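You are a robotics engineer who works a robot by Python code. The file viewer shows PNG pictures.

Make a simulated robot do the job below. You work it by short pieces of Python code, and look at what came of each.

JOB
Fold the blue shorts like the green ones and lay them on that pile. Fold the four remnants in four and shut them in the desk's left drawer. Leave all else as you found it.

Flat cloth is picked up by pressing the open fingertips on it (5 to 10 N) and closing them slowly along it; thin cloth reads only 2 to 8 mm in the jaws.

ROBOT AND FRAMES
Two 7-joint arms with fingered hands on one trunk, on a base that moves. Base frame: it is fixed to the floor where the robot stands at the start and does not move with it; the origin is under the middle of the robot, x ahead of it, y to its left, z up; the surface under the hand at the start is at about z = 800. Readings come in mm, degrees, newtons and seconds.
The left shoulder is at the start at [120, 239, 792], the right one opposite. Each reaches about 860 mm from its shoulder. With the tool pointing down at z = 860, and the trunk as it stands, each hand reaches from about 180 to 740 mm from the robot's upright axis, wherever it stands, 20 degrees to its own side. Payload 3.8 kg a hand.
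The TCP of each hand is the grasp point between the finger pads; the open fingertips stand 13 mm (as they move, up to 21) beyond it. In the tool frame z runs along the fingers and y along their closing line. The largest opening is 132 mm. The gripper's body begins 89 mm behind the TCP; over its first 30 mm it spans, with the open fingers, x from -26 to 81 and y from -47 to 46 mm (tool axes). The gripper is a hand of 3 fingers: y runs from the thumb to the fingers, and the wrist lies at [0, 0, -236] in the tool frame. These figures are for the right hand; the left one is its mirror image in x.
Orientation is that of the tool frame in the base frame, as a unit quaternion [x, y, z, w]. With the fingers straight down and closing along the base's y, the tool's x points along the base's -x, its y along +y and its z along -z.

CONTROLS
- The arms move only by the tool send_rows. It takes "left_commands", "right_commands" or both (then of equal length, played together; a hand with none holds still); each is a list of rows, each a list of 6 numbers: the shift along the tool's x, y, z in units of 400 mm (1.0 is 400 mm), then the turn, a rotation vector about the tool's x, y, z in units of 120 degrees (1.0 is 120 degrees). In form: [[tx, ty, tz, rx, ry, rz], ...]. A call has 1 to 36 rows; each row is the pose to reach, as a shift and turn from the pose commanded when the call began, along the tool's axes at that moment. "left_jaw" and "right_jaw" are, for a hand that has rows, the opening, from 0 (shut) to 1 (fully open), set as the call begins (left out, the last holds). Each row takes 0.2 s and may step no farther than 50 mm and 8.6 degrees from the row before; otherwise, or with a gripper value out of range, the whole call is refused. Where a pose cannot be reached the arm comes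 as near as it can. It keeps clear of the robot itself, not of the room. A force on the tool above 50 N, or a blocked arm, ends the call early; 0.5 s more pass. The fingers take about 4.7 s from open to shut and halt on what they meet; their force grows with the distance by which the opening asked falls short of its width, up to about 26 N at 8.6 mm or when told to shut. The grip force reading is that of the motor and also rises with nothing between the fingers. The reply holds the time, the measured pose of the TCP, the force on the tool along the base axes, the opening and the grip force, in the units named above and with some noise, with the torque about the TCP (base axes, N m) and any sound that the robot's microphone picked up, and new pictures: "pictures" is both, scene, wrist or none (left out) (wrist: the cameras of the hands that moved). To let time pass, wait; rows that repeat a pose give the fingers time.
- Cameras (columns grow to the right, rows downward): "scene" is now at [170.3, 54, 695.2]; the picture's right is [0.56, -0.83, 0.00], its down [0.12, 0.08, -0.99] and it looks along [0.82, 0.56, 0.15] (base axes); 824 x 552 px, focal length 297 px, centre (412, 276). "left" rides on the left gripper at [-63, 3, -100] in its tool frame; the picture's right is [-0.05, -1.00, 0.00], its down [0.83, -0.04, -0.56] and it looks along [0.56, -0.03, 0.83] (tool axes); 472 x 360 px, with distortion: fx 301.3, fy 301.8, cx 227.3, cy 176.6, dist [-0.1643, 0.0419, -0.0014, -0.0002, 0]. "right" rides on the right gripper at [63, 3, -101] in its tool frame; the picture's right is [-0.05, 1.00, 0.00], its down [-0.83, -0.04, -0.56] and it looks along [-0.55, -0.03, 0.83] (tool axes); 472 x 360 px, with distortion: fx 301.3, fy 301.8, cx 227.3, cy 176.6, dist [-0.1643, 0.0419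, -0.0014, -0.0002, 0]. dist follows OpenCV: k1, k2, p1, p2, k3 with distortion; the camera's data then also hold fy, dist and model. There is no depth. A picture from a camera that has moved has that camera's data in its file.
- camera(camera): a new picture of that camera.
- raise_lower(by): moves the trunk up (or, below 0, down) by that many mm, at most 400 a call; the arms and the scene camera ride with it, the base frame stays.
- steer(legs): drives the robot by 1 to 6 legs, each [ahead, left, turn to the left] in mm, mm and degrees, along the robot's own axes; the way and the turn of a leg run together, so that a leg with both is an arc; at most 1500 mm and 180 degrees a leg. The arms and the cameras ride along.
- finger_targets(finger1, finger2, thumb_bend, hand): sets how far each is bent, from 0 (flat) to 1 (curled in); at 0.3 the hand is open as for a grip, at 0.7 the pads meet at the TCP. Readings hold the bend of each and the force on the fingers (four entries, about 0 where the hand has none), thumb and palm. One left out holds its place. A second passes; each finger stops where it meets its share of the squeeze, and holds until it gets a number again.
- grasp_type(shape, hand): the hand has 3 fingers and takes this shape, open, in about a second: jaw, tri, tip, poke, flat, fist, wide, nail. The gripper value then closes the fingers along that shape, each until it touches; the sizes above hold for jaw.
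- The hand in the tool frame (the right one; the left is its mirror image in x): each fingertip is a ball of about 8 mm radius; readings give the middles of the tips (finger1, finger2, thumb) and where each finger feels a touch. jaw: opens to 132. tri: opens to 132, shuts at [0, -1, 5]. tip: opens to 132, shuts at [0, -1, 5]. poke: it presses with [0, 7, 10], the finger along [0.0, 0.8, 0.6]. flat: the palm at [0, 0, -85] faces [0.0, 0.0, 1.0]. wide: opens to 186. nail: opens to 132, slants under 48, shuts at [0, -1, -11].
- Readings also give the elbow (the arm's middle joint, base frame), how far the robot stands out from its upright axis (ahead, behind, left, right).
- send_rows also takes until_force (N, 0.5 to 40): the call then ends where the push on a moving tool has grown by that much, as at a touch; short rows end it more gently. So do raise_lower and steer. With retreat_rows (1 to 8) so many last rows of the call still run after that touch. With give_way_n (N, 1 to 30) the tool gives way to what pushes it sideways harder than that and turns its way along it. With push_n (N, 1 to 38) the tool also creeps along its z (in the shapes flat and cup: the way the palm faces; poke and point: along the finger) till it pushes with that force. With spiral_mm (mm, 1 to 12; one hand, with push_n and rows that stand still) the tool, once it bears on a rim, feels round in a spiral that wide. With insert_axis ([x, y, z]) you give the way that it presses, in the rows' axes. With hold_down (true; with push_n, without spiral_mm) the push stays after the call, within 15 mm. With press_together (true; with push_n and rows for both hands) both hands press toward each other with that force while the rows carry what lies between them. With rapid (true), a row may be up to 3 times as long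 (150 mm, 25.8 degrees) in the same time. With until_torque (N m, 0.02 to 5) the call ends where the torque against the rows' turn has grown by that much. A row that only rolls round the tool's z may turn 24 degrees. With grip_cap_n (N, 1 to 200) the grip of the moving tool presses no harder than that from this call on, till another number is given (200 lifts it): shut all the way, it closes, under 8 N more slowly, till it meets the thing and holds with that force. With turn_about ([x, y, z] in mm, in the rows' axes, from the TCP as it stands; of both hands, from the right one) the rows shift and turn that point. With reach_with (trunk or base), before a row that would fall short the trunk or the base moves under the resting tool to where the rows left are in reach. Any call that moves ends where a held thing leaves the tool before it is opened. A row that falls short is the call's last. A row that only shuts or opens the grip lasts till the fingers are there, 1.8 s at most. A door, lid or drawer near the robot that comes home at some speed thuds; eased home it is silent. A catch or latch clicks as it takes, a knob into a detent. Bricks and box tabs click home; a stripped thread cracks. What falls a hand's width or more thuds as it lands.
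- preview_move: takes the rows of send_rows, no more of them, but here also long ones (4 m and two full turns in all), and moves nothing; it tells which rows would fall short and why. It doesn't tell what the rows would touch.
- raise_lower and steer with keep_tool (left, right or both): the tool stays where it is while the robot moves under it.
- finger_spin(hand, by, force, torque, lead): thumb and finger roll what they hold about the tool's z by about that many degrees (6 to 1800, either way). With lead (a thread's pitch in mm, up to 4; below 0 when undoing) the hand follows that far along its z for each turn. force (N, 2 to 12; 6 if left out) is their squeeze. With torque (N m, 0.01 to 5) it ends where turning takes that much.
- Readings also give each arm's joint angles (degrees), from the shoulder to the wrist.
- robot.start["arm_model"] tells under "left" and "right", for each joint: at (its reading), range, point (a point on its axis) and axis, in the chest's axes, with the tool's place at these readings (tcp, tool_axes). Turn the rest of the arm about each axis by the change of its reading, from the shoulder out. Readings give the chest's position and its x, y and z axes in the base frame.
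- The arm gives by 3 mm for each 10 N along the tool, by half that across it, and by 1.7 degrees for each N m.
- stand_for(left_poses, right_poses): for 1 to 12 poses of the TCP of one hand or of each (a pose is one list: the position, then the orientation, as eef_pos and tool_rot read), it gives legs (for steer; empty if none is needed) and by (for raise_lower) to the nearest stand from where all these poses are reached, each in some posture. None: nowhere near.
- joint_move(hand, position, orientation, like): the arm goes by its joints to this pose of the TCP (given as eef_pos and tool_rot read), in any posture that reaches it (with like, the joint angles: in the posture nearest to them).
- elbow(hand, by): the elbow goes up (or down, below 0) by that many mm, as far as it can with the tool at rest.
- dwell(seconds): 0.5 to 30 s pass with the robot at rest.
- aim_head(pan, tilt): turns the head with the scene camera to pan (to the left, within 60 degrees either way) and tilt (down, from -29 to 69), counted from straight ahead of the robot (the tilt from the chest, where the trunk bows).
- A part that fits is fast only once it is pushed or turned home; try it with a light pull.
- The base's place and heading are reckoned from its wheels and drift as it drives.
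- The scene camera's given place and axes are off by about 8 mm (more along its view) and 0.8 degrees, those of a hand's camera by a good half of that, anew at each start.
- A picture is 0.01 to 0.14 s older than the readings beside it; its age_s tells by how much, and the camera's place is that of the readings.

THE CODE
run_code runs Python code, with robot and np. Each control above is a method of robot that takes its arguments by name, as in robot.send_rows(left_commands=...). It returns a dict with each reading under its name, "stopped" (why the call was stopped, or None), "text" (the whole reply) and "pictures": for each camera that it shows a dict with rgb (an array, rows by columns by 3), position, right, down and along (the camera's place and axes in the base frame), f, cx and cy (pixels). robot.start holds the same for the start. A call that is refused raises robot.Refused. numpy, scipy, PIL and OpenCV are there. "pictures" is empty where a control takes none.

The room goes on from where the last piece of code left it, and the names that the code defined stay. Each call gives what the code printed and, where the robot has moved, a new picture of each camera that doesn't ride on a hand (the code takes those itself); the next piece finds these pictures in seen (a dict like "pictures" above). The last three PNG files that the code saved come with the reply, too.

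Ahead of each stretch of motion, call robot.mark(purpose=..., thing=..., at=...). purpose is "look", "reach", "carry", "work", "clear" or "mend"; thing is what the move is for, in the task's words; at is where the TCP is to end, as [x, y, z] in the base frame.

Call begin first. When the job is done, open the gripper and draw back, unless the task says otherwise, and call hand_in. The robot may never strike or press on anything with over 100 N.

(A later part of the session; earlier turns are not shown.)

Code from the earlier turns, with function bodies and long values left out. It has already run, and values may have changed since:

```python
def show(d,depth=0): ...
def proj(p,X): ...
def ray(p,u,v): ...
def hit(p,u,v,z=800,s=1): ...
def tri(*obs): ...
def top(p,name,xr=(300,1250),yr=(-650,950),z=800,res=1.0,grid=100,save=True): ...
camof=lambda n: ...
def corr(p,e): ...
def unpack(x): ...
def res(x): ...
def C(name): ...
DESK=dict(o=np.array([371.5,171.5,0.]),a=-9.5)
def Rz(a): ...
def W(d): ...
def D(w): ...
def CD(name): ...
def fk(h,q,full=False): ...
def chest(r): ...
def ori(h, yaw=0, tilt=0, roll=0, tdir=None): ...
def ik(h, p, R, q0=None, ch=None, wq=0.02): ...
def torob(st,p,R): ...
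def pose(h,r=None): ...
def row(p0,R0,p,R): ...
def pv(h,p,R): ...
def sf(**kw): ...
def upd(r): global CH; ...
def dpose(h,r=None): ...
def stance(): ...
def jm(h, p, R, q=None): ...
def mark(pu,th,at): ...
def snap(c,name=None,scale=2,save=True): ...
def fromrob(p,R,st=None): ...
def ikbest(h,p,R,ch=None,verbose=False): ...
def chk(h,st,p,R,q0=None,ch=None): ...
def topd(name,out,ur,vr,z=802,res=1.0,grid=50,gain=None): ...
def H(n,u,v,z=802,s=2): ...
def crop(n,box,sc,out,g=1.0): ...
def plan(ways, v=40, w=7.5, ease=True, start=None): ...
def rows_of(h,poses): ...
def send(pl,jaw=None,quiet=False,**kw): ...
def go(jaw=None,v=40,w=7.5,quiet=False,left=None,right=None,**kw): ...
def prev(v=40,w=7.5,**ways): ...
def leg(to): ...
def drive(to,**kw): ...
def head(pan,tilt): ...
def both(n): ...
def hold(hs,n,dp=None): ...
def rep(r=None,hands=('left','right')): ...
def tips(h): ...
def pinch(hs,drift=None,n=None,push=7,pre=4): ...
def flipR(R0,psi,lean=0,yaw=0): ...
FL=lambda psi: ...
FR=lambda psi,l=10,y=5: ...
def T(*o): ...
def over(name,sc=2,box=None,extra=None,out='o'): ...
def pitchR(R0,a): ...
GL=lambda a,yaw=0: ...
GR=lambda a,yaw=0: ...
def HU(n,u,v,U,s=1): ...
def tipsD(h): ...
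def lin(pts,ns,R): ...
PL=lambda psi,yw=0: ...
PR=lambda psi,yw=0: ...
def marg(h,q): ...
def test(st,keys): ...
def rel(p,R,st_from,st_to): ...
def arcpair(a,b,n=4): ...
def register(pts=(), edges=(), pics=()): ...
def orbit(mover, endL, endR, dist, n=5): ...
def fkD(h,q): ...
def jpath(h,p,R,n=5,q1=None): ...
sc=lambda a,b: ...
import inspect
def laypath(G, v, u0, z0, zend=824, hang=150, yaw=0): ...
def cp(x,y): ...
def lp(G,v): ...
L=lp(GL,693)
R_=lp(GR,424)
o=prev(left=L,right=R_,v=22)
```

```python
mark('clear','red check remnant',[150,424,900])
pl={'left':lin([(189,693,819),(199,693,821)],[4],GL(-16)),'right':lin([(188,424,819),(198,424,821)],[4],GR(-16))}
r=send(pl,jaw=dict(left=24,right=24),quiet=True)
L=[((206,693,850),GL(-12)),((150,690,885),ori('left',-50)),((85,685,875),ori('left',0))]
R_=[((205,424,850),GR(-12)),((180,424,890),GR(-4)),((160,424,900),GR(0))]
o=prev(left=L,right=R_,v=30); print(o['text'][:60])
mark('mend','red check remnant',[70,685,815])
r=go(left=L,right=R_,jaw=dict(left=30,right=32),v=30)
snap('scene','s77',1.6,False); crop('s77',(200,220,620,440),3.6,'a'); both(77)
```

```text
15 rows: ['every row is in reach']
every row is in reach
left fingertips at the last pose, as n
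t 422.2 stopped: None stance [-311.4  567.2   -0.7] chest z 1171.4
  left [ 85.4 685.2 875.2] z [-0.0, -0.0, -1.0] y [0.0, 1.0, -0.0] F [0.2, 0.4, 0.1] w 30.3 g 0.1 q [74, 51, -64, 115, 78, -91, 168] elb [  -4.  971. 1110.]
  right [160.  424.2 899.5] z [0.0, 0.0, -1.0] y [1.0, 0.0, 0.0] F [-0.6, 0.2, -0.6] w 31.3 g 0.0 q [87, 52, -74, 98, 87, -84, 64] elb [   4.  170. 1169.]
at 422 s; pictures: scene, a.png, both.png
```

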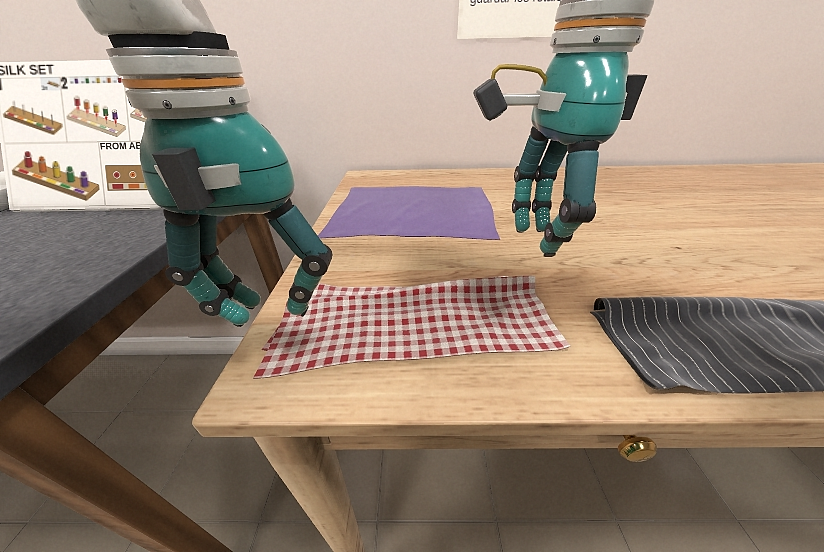

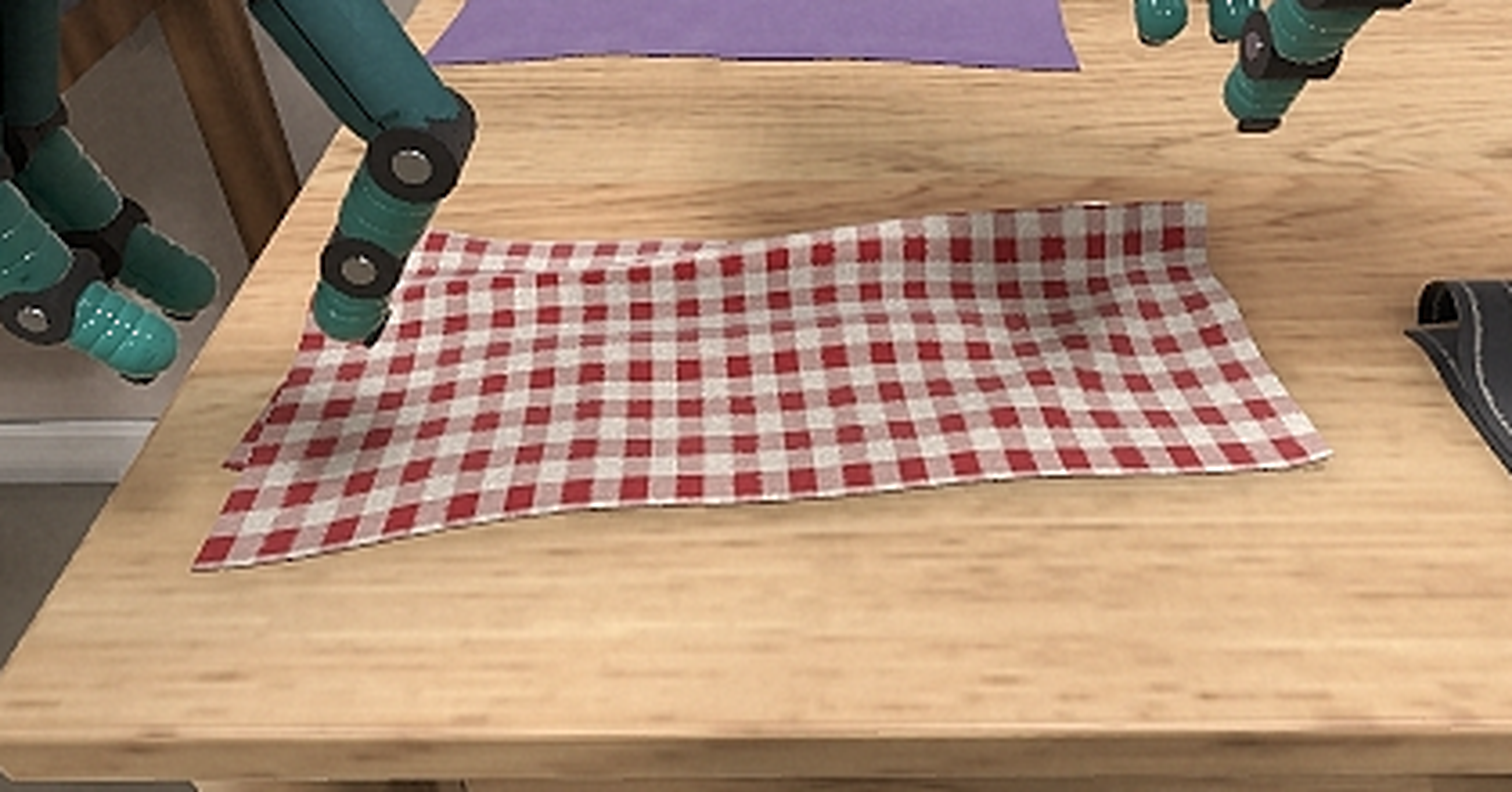

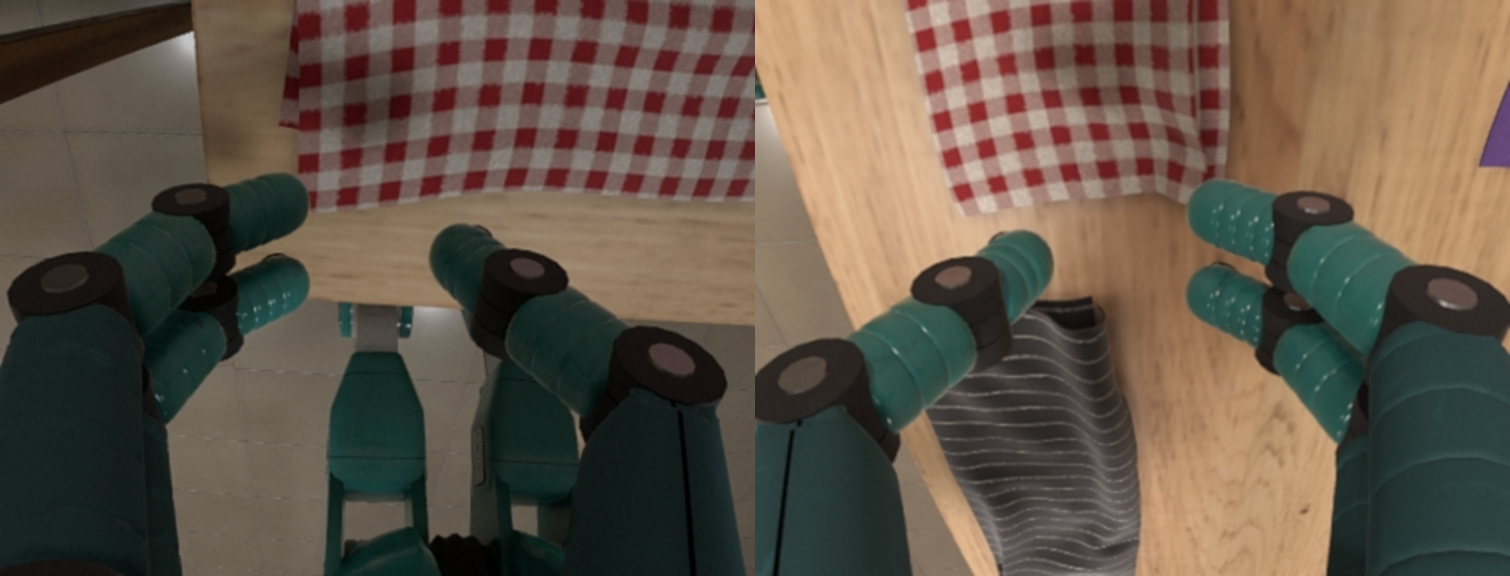

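```python
print('bottom corner',H('l77',279,124,802,1.6),'top corner',H('l77',300,211,802,1.6),'edge',H('l77',400,203,802,1.6),H('l77',520,191,802,1.6),H('l77',750,201,802,1.6))
print('right near',H('r77',209,214,803,1.6),'right fold',H('r77',470,200,810,1.6),H('r77',473,60,810,1.6))
def cp(x,y): return (200+x/3.6,220+y/3.6)
for n,(x,y) in dict(tc=(192,570),bc=(222,466),rc=(1333,456),fl=(428,232),fm=(740,241)).items(): print(n,H('s77',*cp(x,y),803,1))
topd('s77','t',(0,260),(340,760),803,0.4)
```

```text
bottom corner [ 94.  716.8 802. ] top corner [ 58.5 709.6 802. ] edge [ 64.  669.3 802. ] [ 72.3 621.4 802. ] [ 76.5 513.4 802. ]
right near [ 90.5 399.6 803. ] right fold [206.  402.5 810. ] [204.4 459.6 810. ]
tc [ 57.  717.5 803. ]
bc [ 92.8 724.  803. ]
rc [ 89.3 400.  803. ]
fl [206.3 691.7 803. ]
fm [197.2 573.  803. ]
at 422 s; pictures: t.png
```

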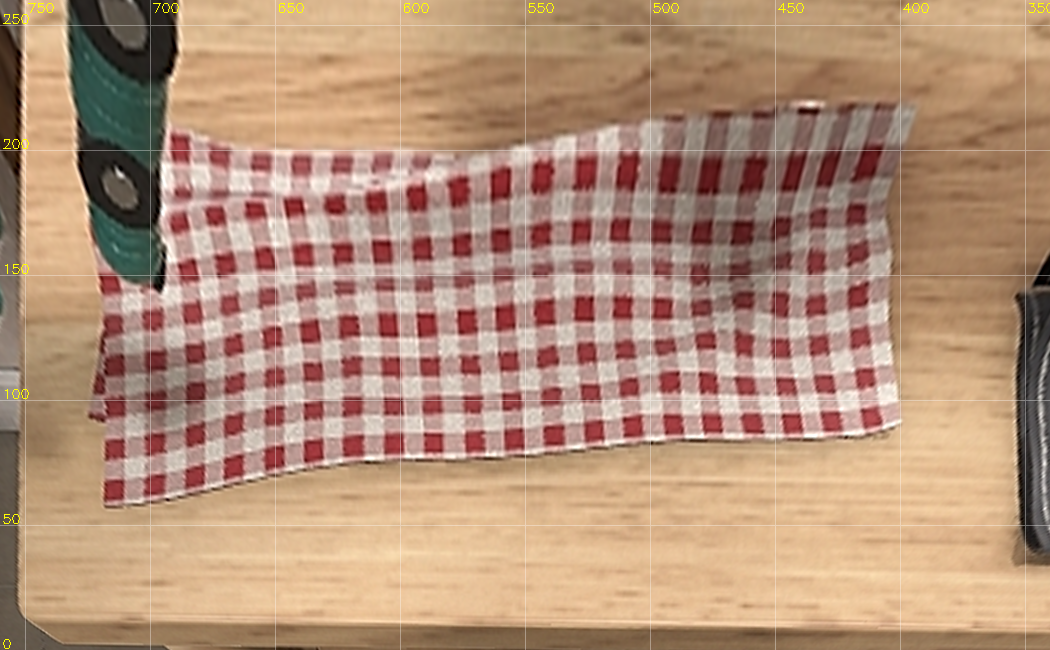

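```python
L=[((110,690,836),GL(0))]
o=prev(left=L,v=30); print(o['text'][:60])
mark('mend','red check remnant',[110,690,815])
r=go(left=L,jaw=dict(left=66),v=30)
print(tipsD('left'))
snap('left','l78',1.6,True)
```

```text
13 rows: ['every row is in reach']
every row is in reach
left fingertips at the last pose, as n
t 425.3 stopped: None stance [-311.4  567.3   -0.7] chest z 1171.1
  left [110.2 690.4 836.1] z [0.0, 0.0, -1.0] y [1.0, -0.0, 0.0] F [0.2, 0.4, 0.3] w 64.6 g 0.1 q [77, 51, -73, 108, 77, -83, 74] elb [   2.  965. 1117.]
[[150.7 678.6 830. ]
 [150.3 701.9 830.7]
 [ 68.3 691.1 832.2]]
at 425 s; pictures: scene, l78.png
```

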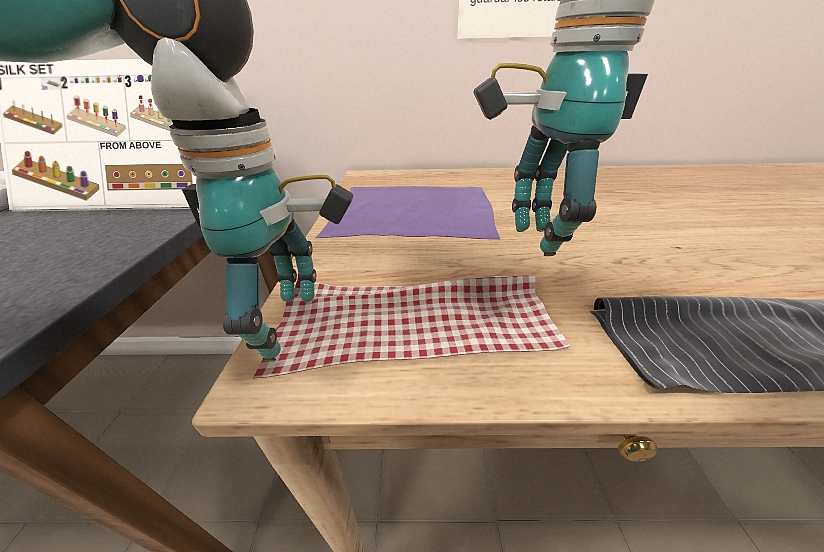

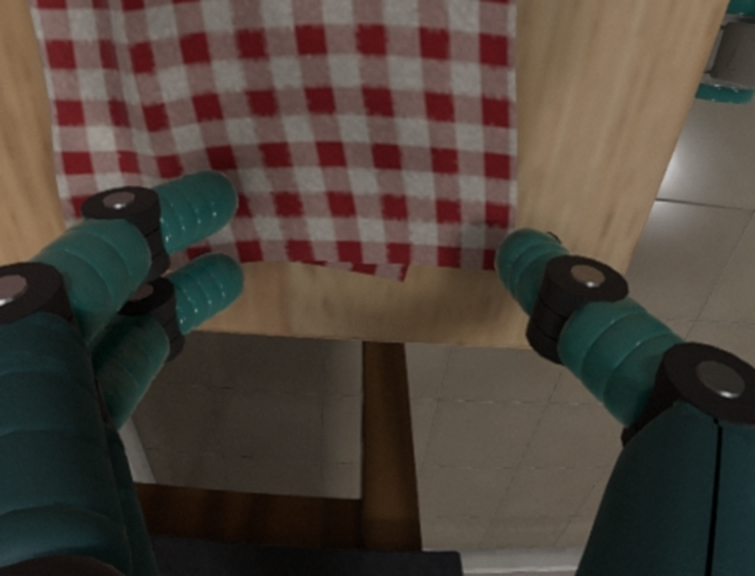

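```python
for p in [(404,281),(518,222),(517,150),(496,269),(240,262),(60,190),(35,10)]: print(p,H('l78',*p,802,1.6))
```

```text
(404, 281) [ 95.9 722.6 802. ]
(518, 222) [ 60.9 697.7 802. ]
(517, 150) [ 66.4 673.8 802. ]
(496, 269) [ 64.6 716.1 802. ]
(240, 262) [152.4 717.7 802. ]
(60, 190) [211.1 692.5 802. ]
(35, 10) [204.5 638.3 802. ]
at 425 s; pictures: none, as the robot has not moved
```

```python
r=go(left=[((110,694,815),GL(0))],v=15,quiet=True)
r=send(hold(['left'],3),push_n=5,quiet=True)
p,R0=dpose('left')
pl={'left':lin([p,p+[19,0,0],p+[19,0,0]],[7,1],GL(0))}
r=send(pl,jaw=dict(left=28),push_n=5)
print(tipsD('left'))
snap('left','l79',1.6,True); snap('scene','s79',1.6,False); crop('s79',(200,220,620,440),3.6,'a')
```

```text
t 429.6 stopped: None stance [-311.4  567.2   -0.7] chest z 1171.1
  left [128.4 693.3 813.2] z [-0.01, 0.0, -1.0] y [1.0, -0.0, -0.01] F [-1.2, 0.4, 6.0] w 12.2 g 1.1 q [76, 49, -74, 102, 76, -81, 70] elb [   3.  958. 1105.]
[[139.  680.9 810. ]
 [138.4 705.1 810. ]
 [117.7 692.6 811. ]]
at 430 s; pictures: scene, l79.png, a.png
```

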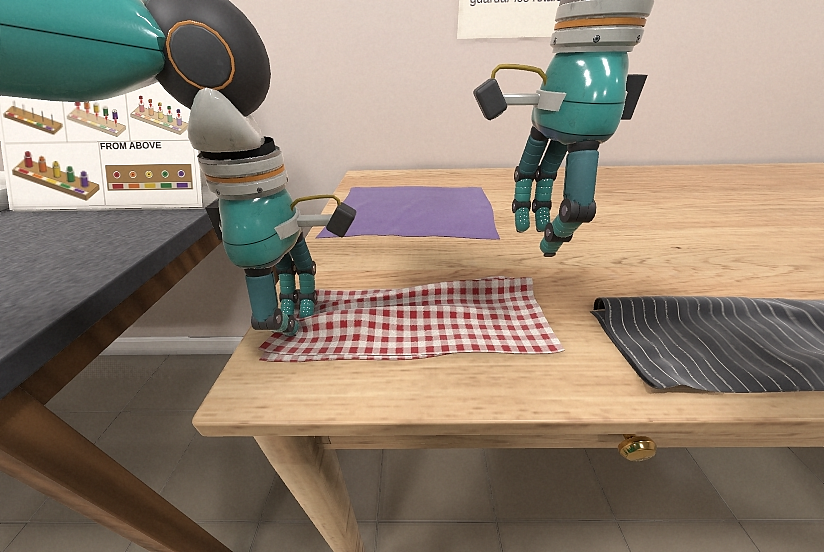

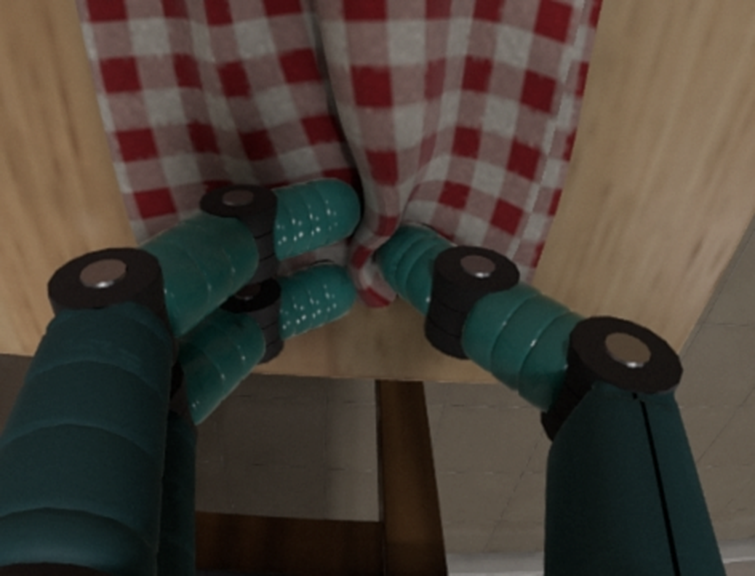

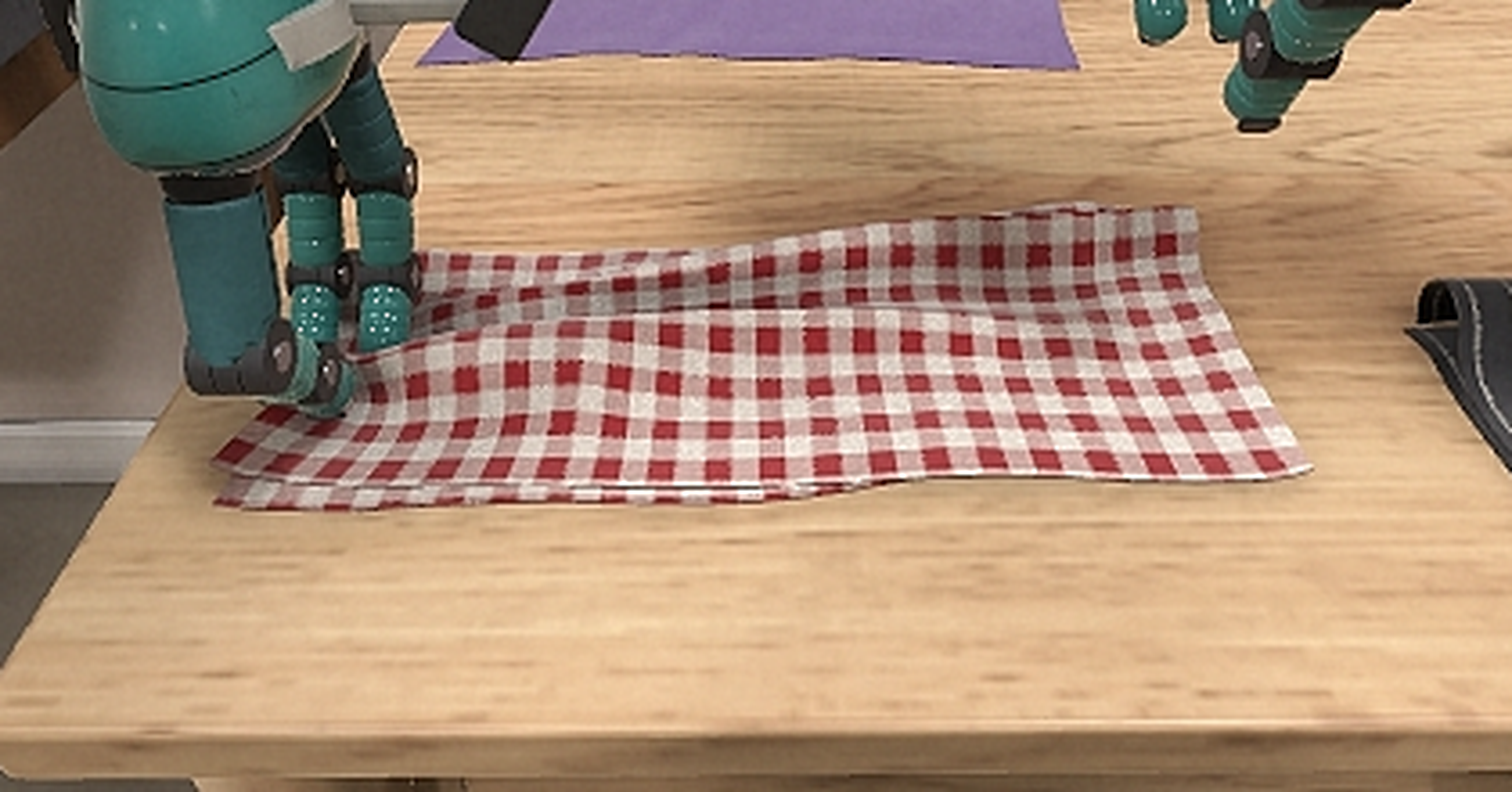

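```python
p,R0=dpose('left')
pl={'left':lin([p,p+[46,0,0],p+[46,0,0]],[15,1],GL(0))}
r=send(pl,jaw=dict(left=96),push_n=4)
print(tipsD('left'))
snap('left','l80',1.6,True); snap('scene','s80',1.6,False); crop('s80',(200,220,620,440),3.6,'a')
```

```text
t 433.4 stopped: None stance [-311.4  567.3   -0.7] chest z 1171.1
  left [174.4 693.7 813.5] z [-0.0, 0.0, -1.0] y [1.0, 0.0, -0.0] F [-0.8, 0.7, 4.3] w 95.5 g 0.1 q [77, 45, -73, 90, 78, -81, 62] elb [  12.  938. 1104.]
[[230.4 681.9 808.9]
 [229.8 705.4 808.2]
 [115.6 692.8 809.4]]
at 433 s; pictures: scene, l80.png, a.png
```

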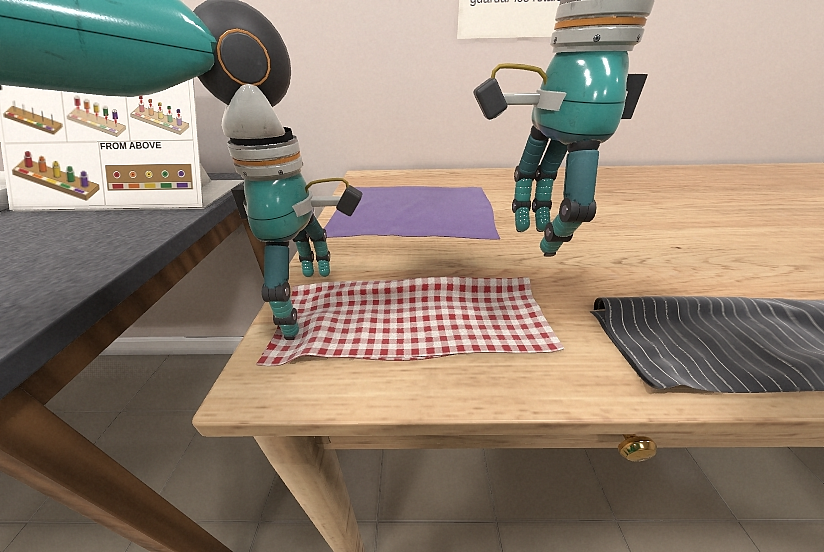

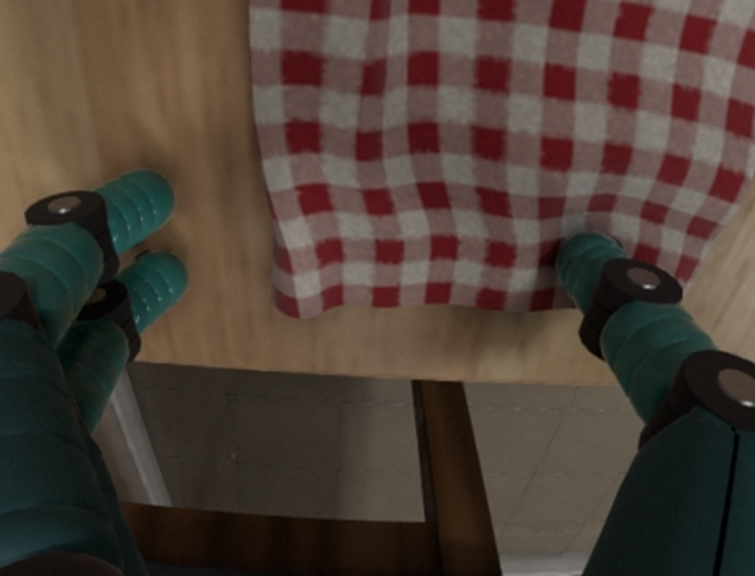

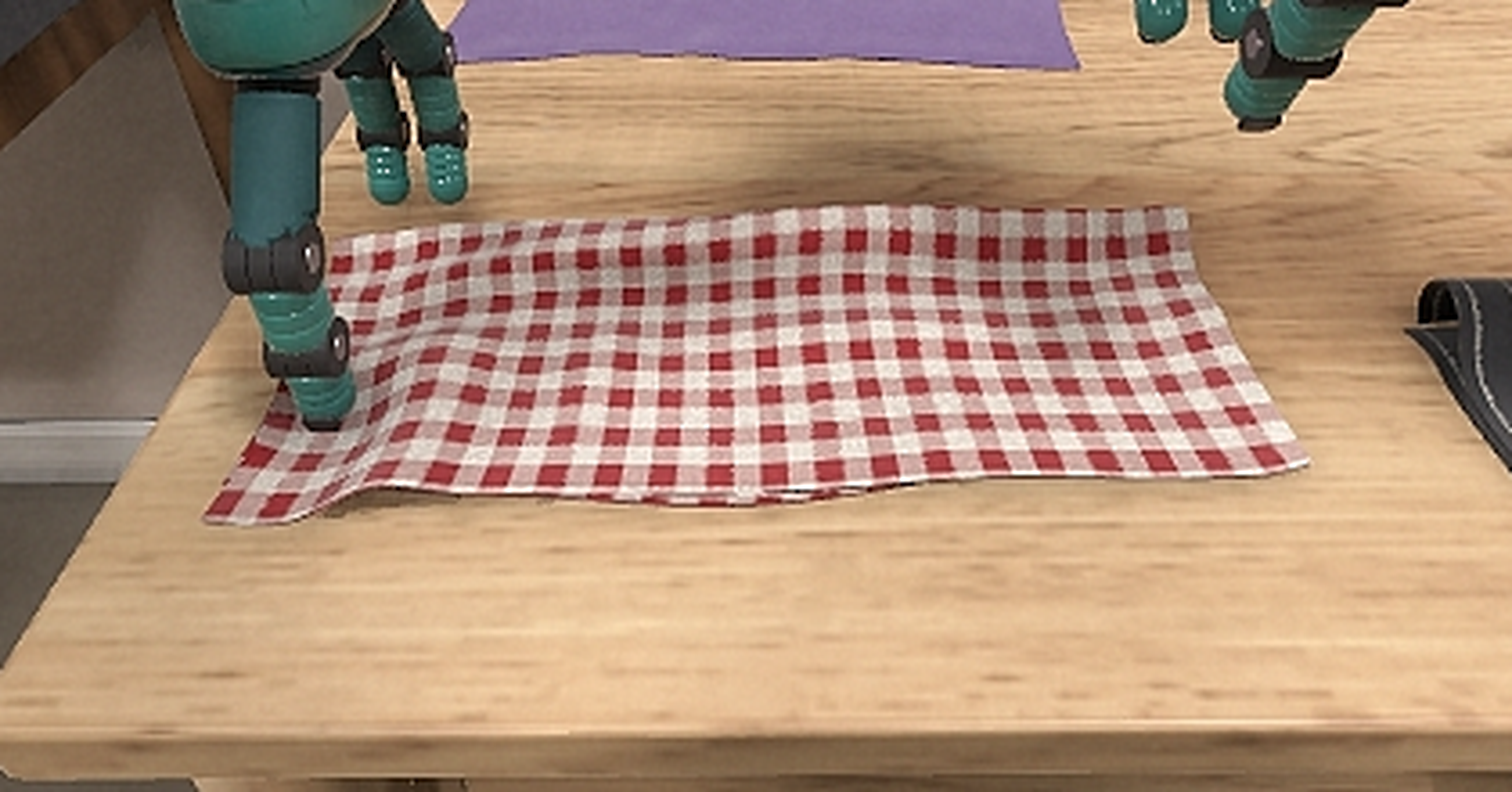

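```python
mark('reach','purple remnant',[477,695,815])
L=[((175,694,845),GL(0)),((250,696,950),GL(0,-2))]; R_=[((180,425,915),GR(0)),((238,428,950),GR(0,-2))]
o=prev(left=L,right=R_,v=35); print(o['text'][:60])
r=go(left=L,right=R_,jaw=dict(left=34,right=34),v=35,quiet=True)
snap('scene','s81',1.6,False); crop('s81',(200,170,620,420),3.6,'a')
def wp(p,R):
    return list(W(np.array(p,float)))+list((Rz(DESK['a'])*R).as_quat())
print(DESK, W([0,0,0]))
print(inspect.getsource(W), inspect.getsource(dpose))
```

```text
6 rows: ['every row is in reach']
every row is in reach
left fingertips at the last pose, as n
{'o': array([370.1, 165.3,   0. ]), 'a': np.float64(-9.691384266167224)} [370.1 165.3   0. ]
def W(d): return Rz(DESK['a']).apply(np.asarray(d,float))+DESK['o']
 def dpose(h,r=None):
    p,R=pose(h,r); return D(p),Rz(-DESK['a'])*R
at 435 s; pictures: scene, a.png
```

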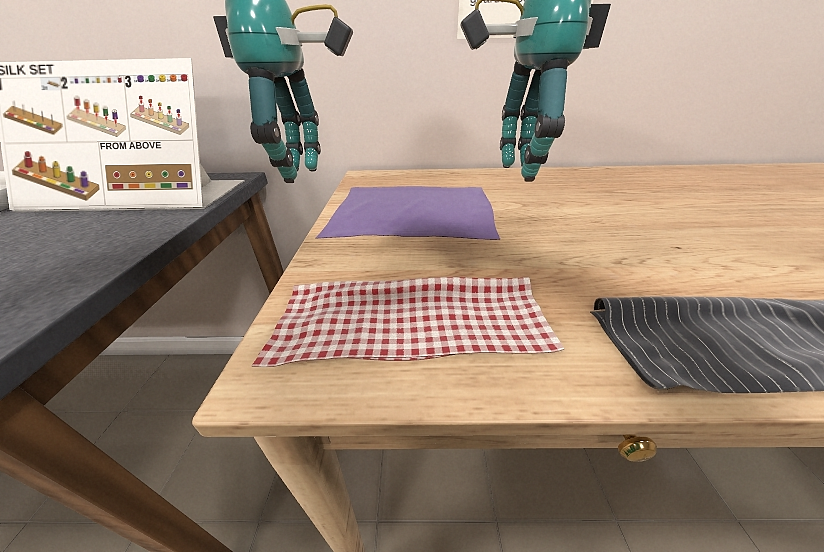

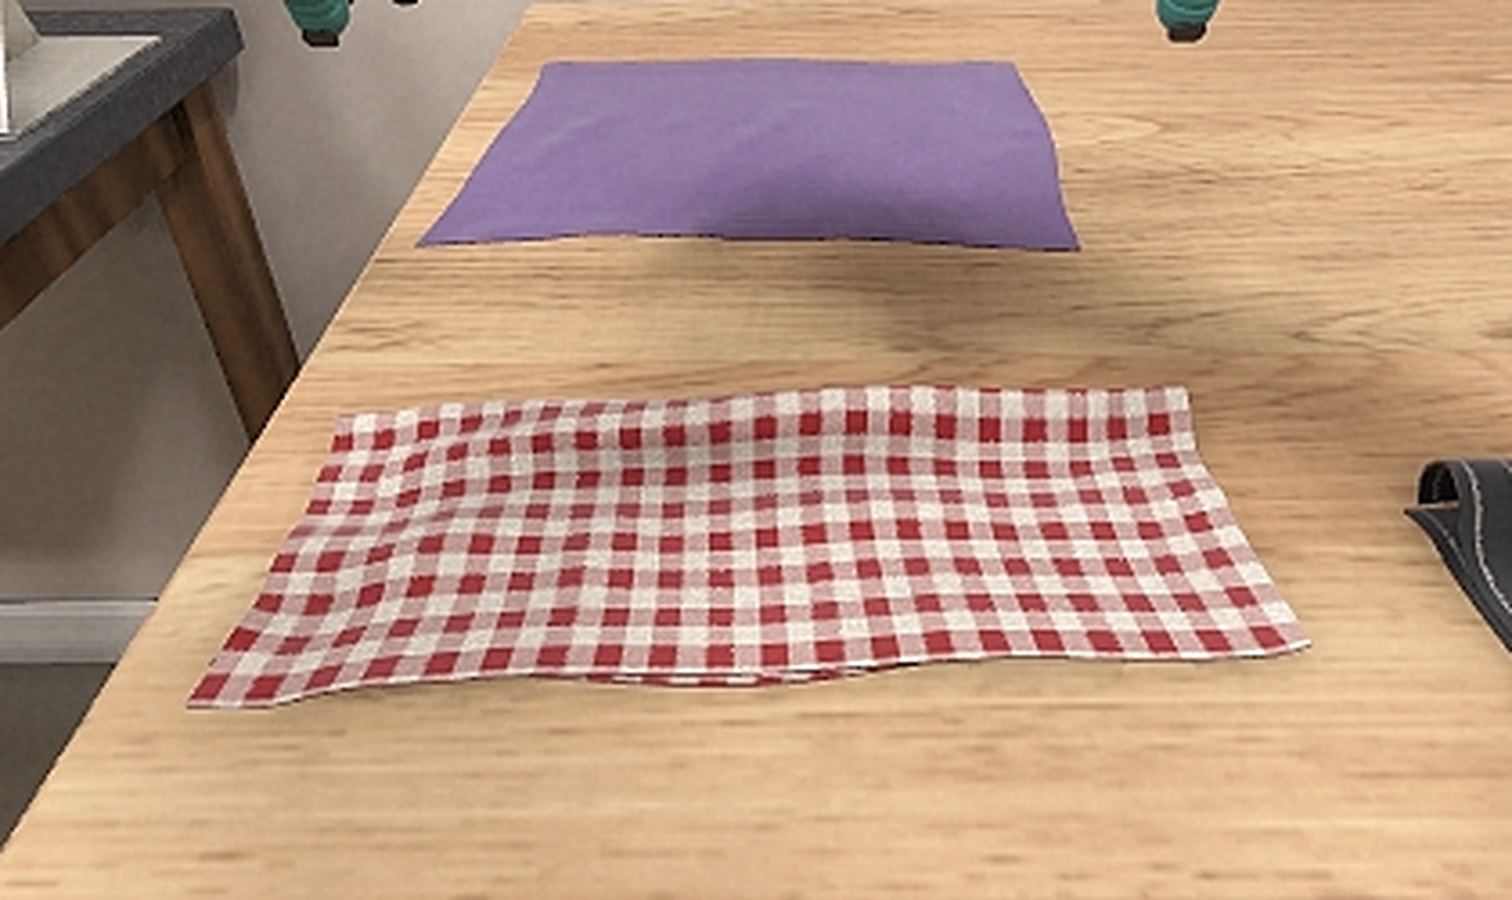

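```python
o=robot.stand_for(left_poses=[wp((478,696,812),GL(0,-3)),wp((400,696,950),GL(0,-3))],right_poses=[wp((462,428,812),GR(0,-3)),wp((400,428,950),GR(0,-3))])
print(o['text'] if 'text' in o else o)
# what if the robot stood 120 nearer: preview the same poses shifted
st=stance(); tgt=(-190,560,-3)
Lp=rel((478,696,812),GL(0,-3),tgt,st); Rp=rel((462,428,812),GR(0,-3),tgt,st)
print(Lp[0],Rp[0])
o=prev(left=[Lp],right=[Rp],v=45); print(o['text'][:1500])
```

```text
legs: [[225.0, -150.0, 0.0]]
by: -100.0
[350.6 729.9 812. ] [345.3 461.4 812. ]
5 rows: ['left hand would fall short: row 4, 5 (row 4: the arm is stretched; short by 5.0 mm and 0.0 degrees; the last pose is in reach with the trunk moved by -100.0 mm; with reach_with the robot looks for a place from which the rows are in reach)', 'right hand would fall short: row 4, 5 (row 4: the arm is stretched; short by 16.0 mm and 0.0 degrees; the last pose is in reach with the trunk moved by -150.0 mm; with reach_with the robot looks for a place from which the rows are in reach)']
left hand would fall short: row 4, 5 (row 4: the arm is stretched; short by 5.0 mm and 0.0 degrees; the last pose is in reach with the trunk moved by -100.0 mm; with reach_with the robot looks for a place from which the rows are in reach)
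right hand would fall short: row 4, 5 (row 4: the arm is stretched; short by 16.0 mm and 0.0 degrees; the last pose is in reach with the trunk moved by -150.0 mm; with reach_with the robot looks for a place from which the rows are in reach)
left fingertips at the last pose, as now bent (base frame): [[859.0, 811.0, 807.0], [863.0, 834.0, 807.0], [815.0, 831.0, 809.0]]
right fingertips at the last pose, as now bent (base frame): [[815.0, 568.0, 808.0], [811.0, 545.0, 808.0], [763.0, 566.0, 809.0]]
at 435 s; pictures: scene
```

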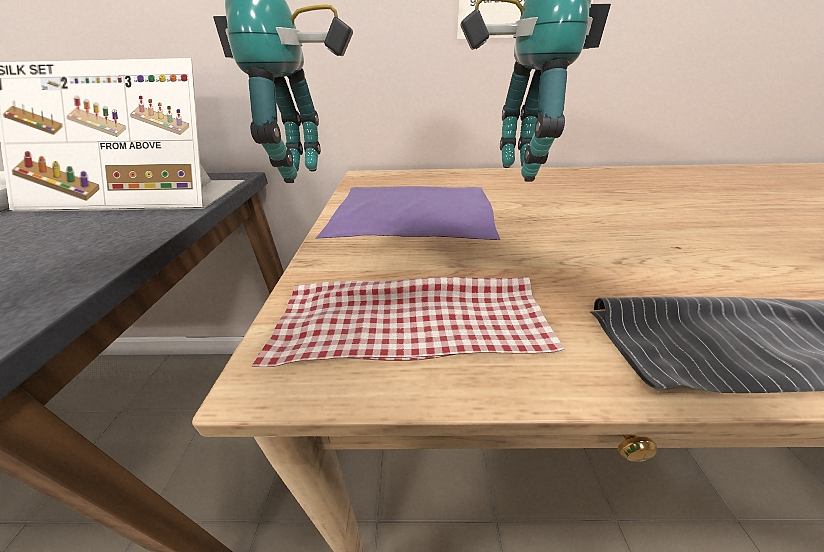

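```python
mark('reach','purple remnant',[372,700,815])
r=drive((-197,563,-0.7))
snap('scene','s82',1.6,True); both(82)
```

```text
t 440.4 stopped: stopped in leg 1: the robot was blocked (the scanner: something stands in the base's way); the commanded pose is now the measured one stance [-208.6  561.2   -0.7] chest z 1171.4
  left [353.8 692.6 948.5] z [0.01, -0.01, -1.0] y [1.0, -0.04, 0.01] F [0.0, 0.3, 0.1] w 34.0 g 0.0 q [90, 43, -66, 74, 86, -93, 48] elb [ 139.  902. 1171.]
  right [342.7 423.8 950. ] z [-0.0, 0.0, -1.0] y [1.0, -0.03, -0.0] F [-0.7, -0.2, -0.3] w 33.0 g 0.0 q [94, 44, -73, 76, 92, -89, 52] elb [ 131.  212. 1191.]
   ['stops so far: 1', "stopped in leg 1: the robot was blocked (the scanner: something stands in the base's way); the commanded pose is now the measured one"]
at 440 s; pictures: scene, s82.png, both.png
```

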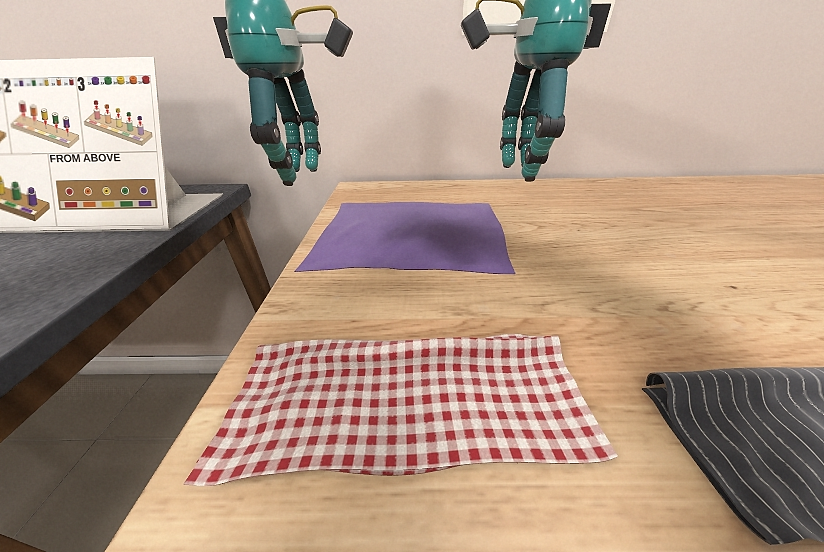

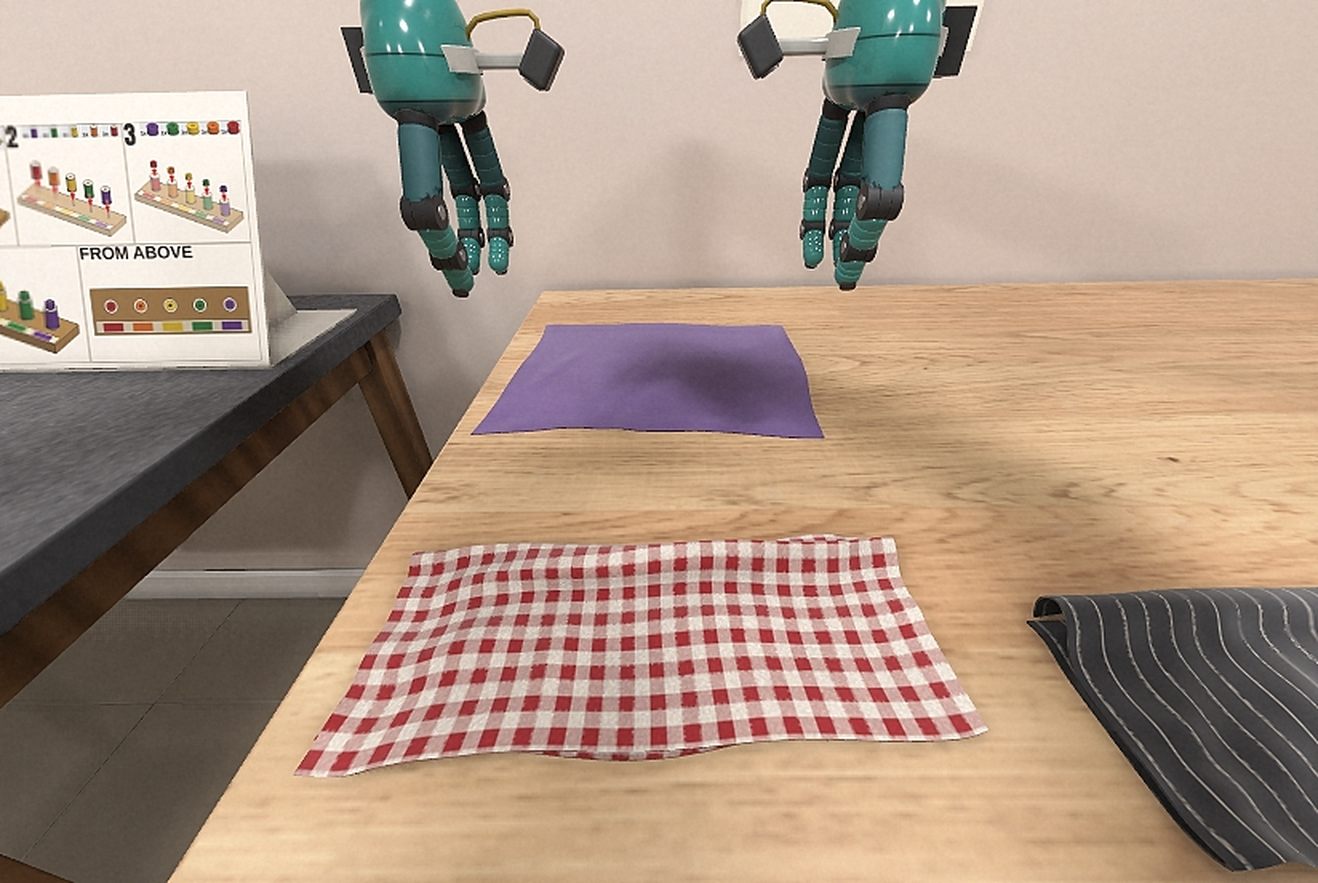

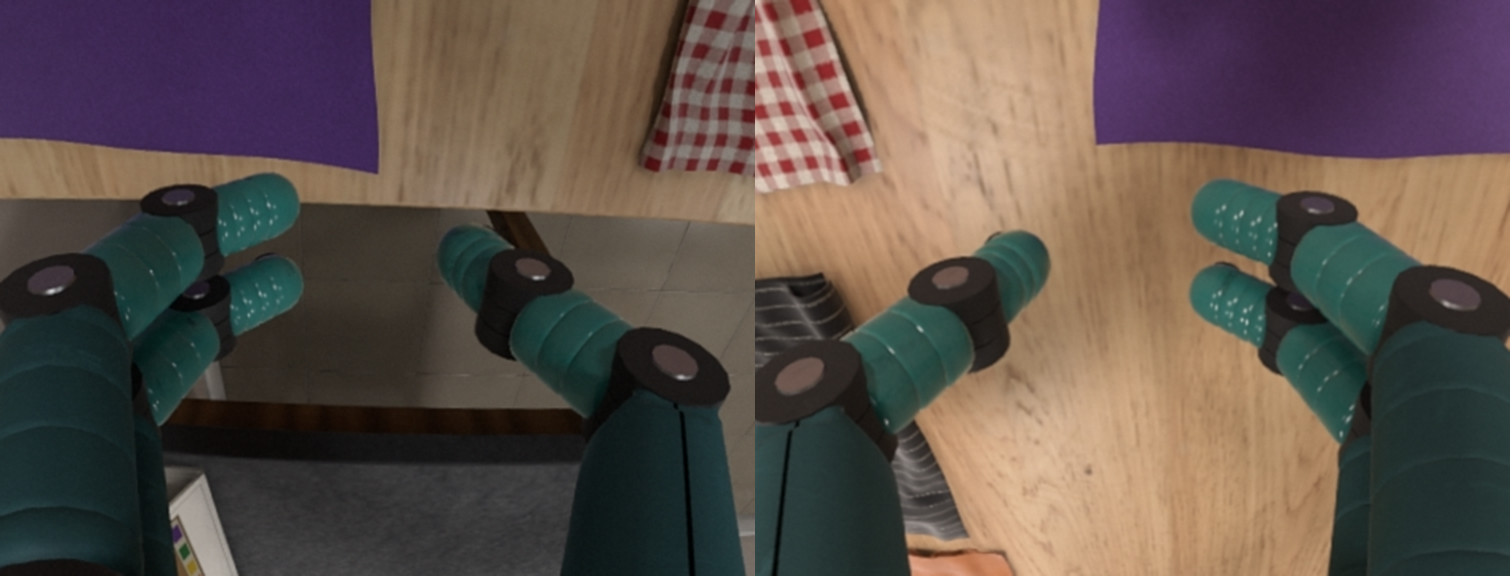

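```python
print('pNL',H('l82',378,174,802,1.6),H('s82',472,434,802,1.6),'pNR',H('r82',342,144,802,1.6),H('s82',823,437,802,1.6))
print('pFL',H('s82',546,325,802,1.6),'pFR',H('s82',782,326,802,1.6))
print('red fold',H('l82',641,168,806,1.6),H('l82',689,0,810,1.6),H('r82',125,172,808,1.6),H('r82',66,0,812,1.6))
L=[((378,700,860),GL(0,-2)),((378,700,812),GL(0,-2)),((262,695,812),GL(0,0)),((375,695,812),GL(0,0))]
R_=[((360,436,860),GR(0,-2)),((360,436,812),GR(0,-2)),((262,431,812),GR(0,0)),((375,428,812),GR(0,0))]
o=prev(left=L,right=R_,v=35); print(o['text'][:300])
```

```text
pNL [347.6 729.3 802. ] [345.5 732.  802. ] pNR [331.3 412.  802. ] [330.8 414.8 802. ]
pFL [610.7 713.8 802. ] pFR [591.4 394.4 802. ]
red fold [199.9 718.2 806. ] [201.7 631.1 810. ] [212.6 411.9 808. ] [212.2 499.2 812. ]
12 rows: ['every row is in reach']
every row is in reach
left fingertips at the last pose, as now bent (base frame): [[879.0, 771.0, 807.0], [882.0, 795.0, 807.0], [831.0, 791.0, 808.0]]
right fingertips at the last pose, as now bent (base frame): [[838.0, 531.0, 807.0], [834.0, 508.0, 807.0], [786.0, 528.0, 808.0]]
at 440 s; pictures: scene
```

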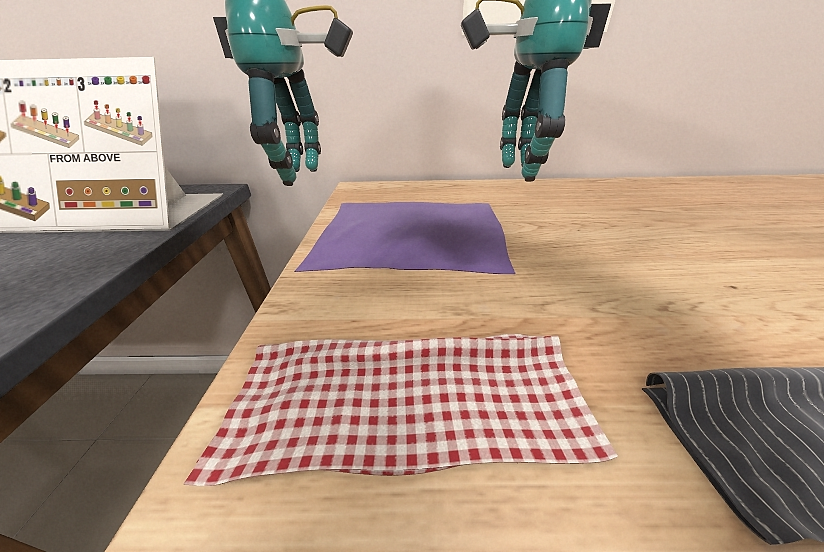

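```python
mark('reach','purple remnant',[382,700,815])
r=go(left=[((381,700,850),GL(0,-3.5)),((382,700,815),GL(0,-3.5))],right=[((365,438,850),GR(0,-3.5)),((366,438,815),GR(0,-3.5))],jaw=dict(left=30,right=30),v=30,quiet=True)
mark('work','purple remnant',[274,696,813])
r=send(hold(['left','right'],3),push_n=4,quiet=True)
zl=dpose('left')[0][2]; zr=dpose('right')[0][2]
r=go(left=[((274,696,zl),GL(0,0))],right=[((274,433,zr),GR(0,0))],v=16,push_n=4)
mark('reach','purple remnant',[372,698,815])
r=go(left=[((276,696,835),GL(0)),((330,696,864),GL(0)),((370,696,864),GL(0))],right=[((276,433,835),GR(0)),((330,432,864),GR(0)),((370,430,864),GR(0))],v=30)
snap('scene','s83',1.6,True); both(83)
```

```text
t 445.3 stopped: None stance [-208.6  561.2   -0.7] chest z 1171.3
  left [275.1 696.  814.6] z [0.0, -0.0, -1.0] y [1.0, 0.0, 0.0] F [1.3, 0.0, 4.5] w 30.3 g 0.1 q [74, 46, -68, 92, 75, -83, 62] elb [ 109.  942. 1092.]
  right [274.1 433.9 812.9] z [0.0, 0.01, -1.0] y [1.0, 0.0, 0.0] F [0.7, 0.6, 3.3] w 29.2 g 0.1 q [81, 45, -78, 90, 80, -77, 62] elb [ 115.  190. 1120.]
   ['stops so far: 1']
t 447.0 stopped: None stance [-208.6  561.2   -0.7] chest z 1171.2
  left [369.  696.4 862. ] z [-0.01, 0.01, -1.0] y [1.0, -0.0, -0.01] F [-0.1, 0.2, 0.2] w 30.3 g 0.0 q [83, 37, -65, 65, 79, -88, 44] elb [ 140.  882. 1119.]
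  right [369.4 429.2 861.4] z [-0.0, -0.0, -1.0] y [1.0, 0.0, -0.0] F [-1.0, 0.1, -0.5] w 30.6 g 0.0 q [88, 36, -74, 63, 86, -83, 44] elb [ 139.  246. 1139.]
   ['stops so far: 1']
at 447 s; pictures: scene, s83.png, both.png
```

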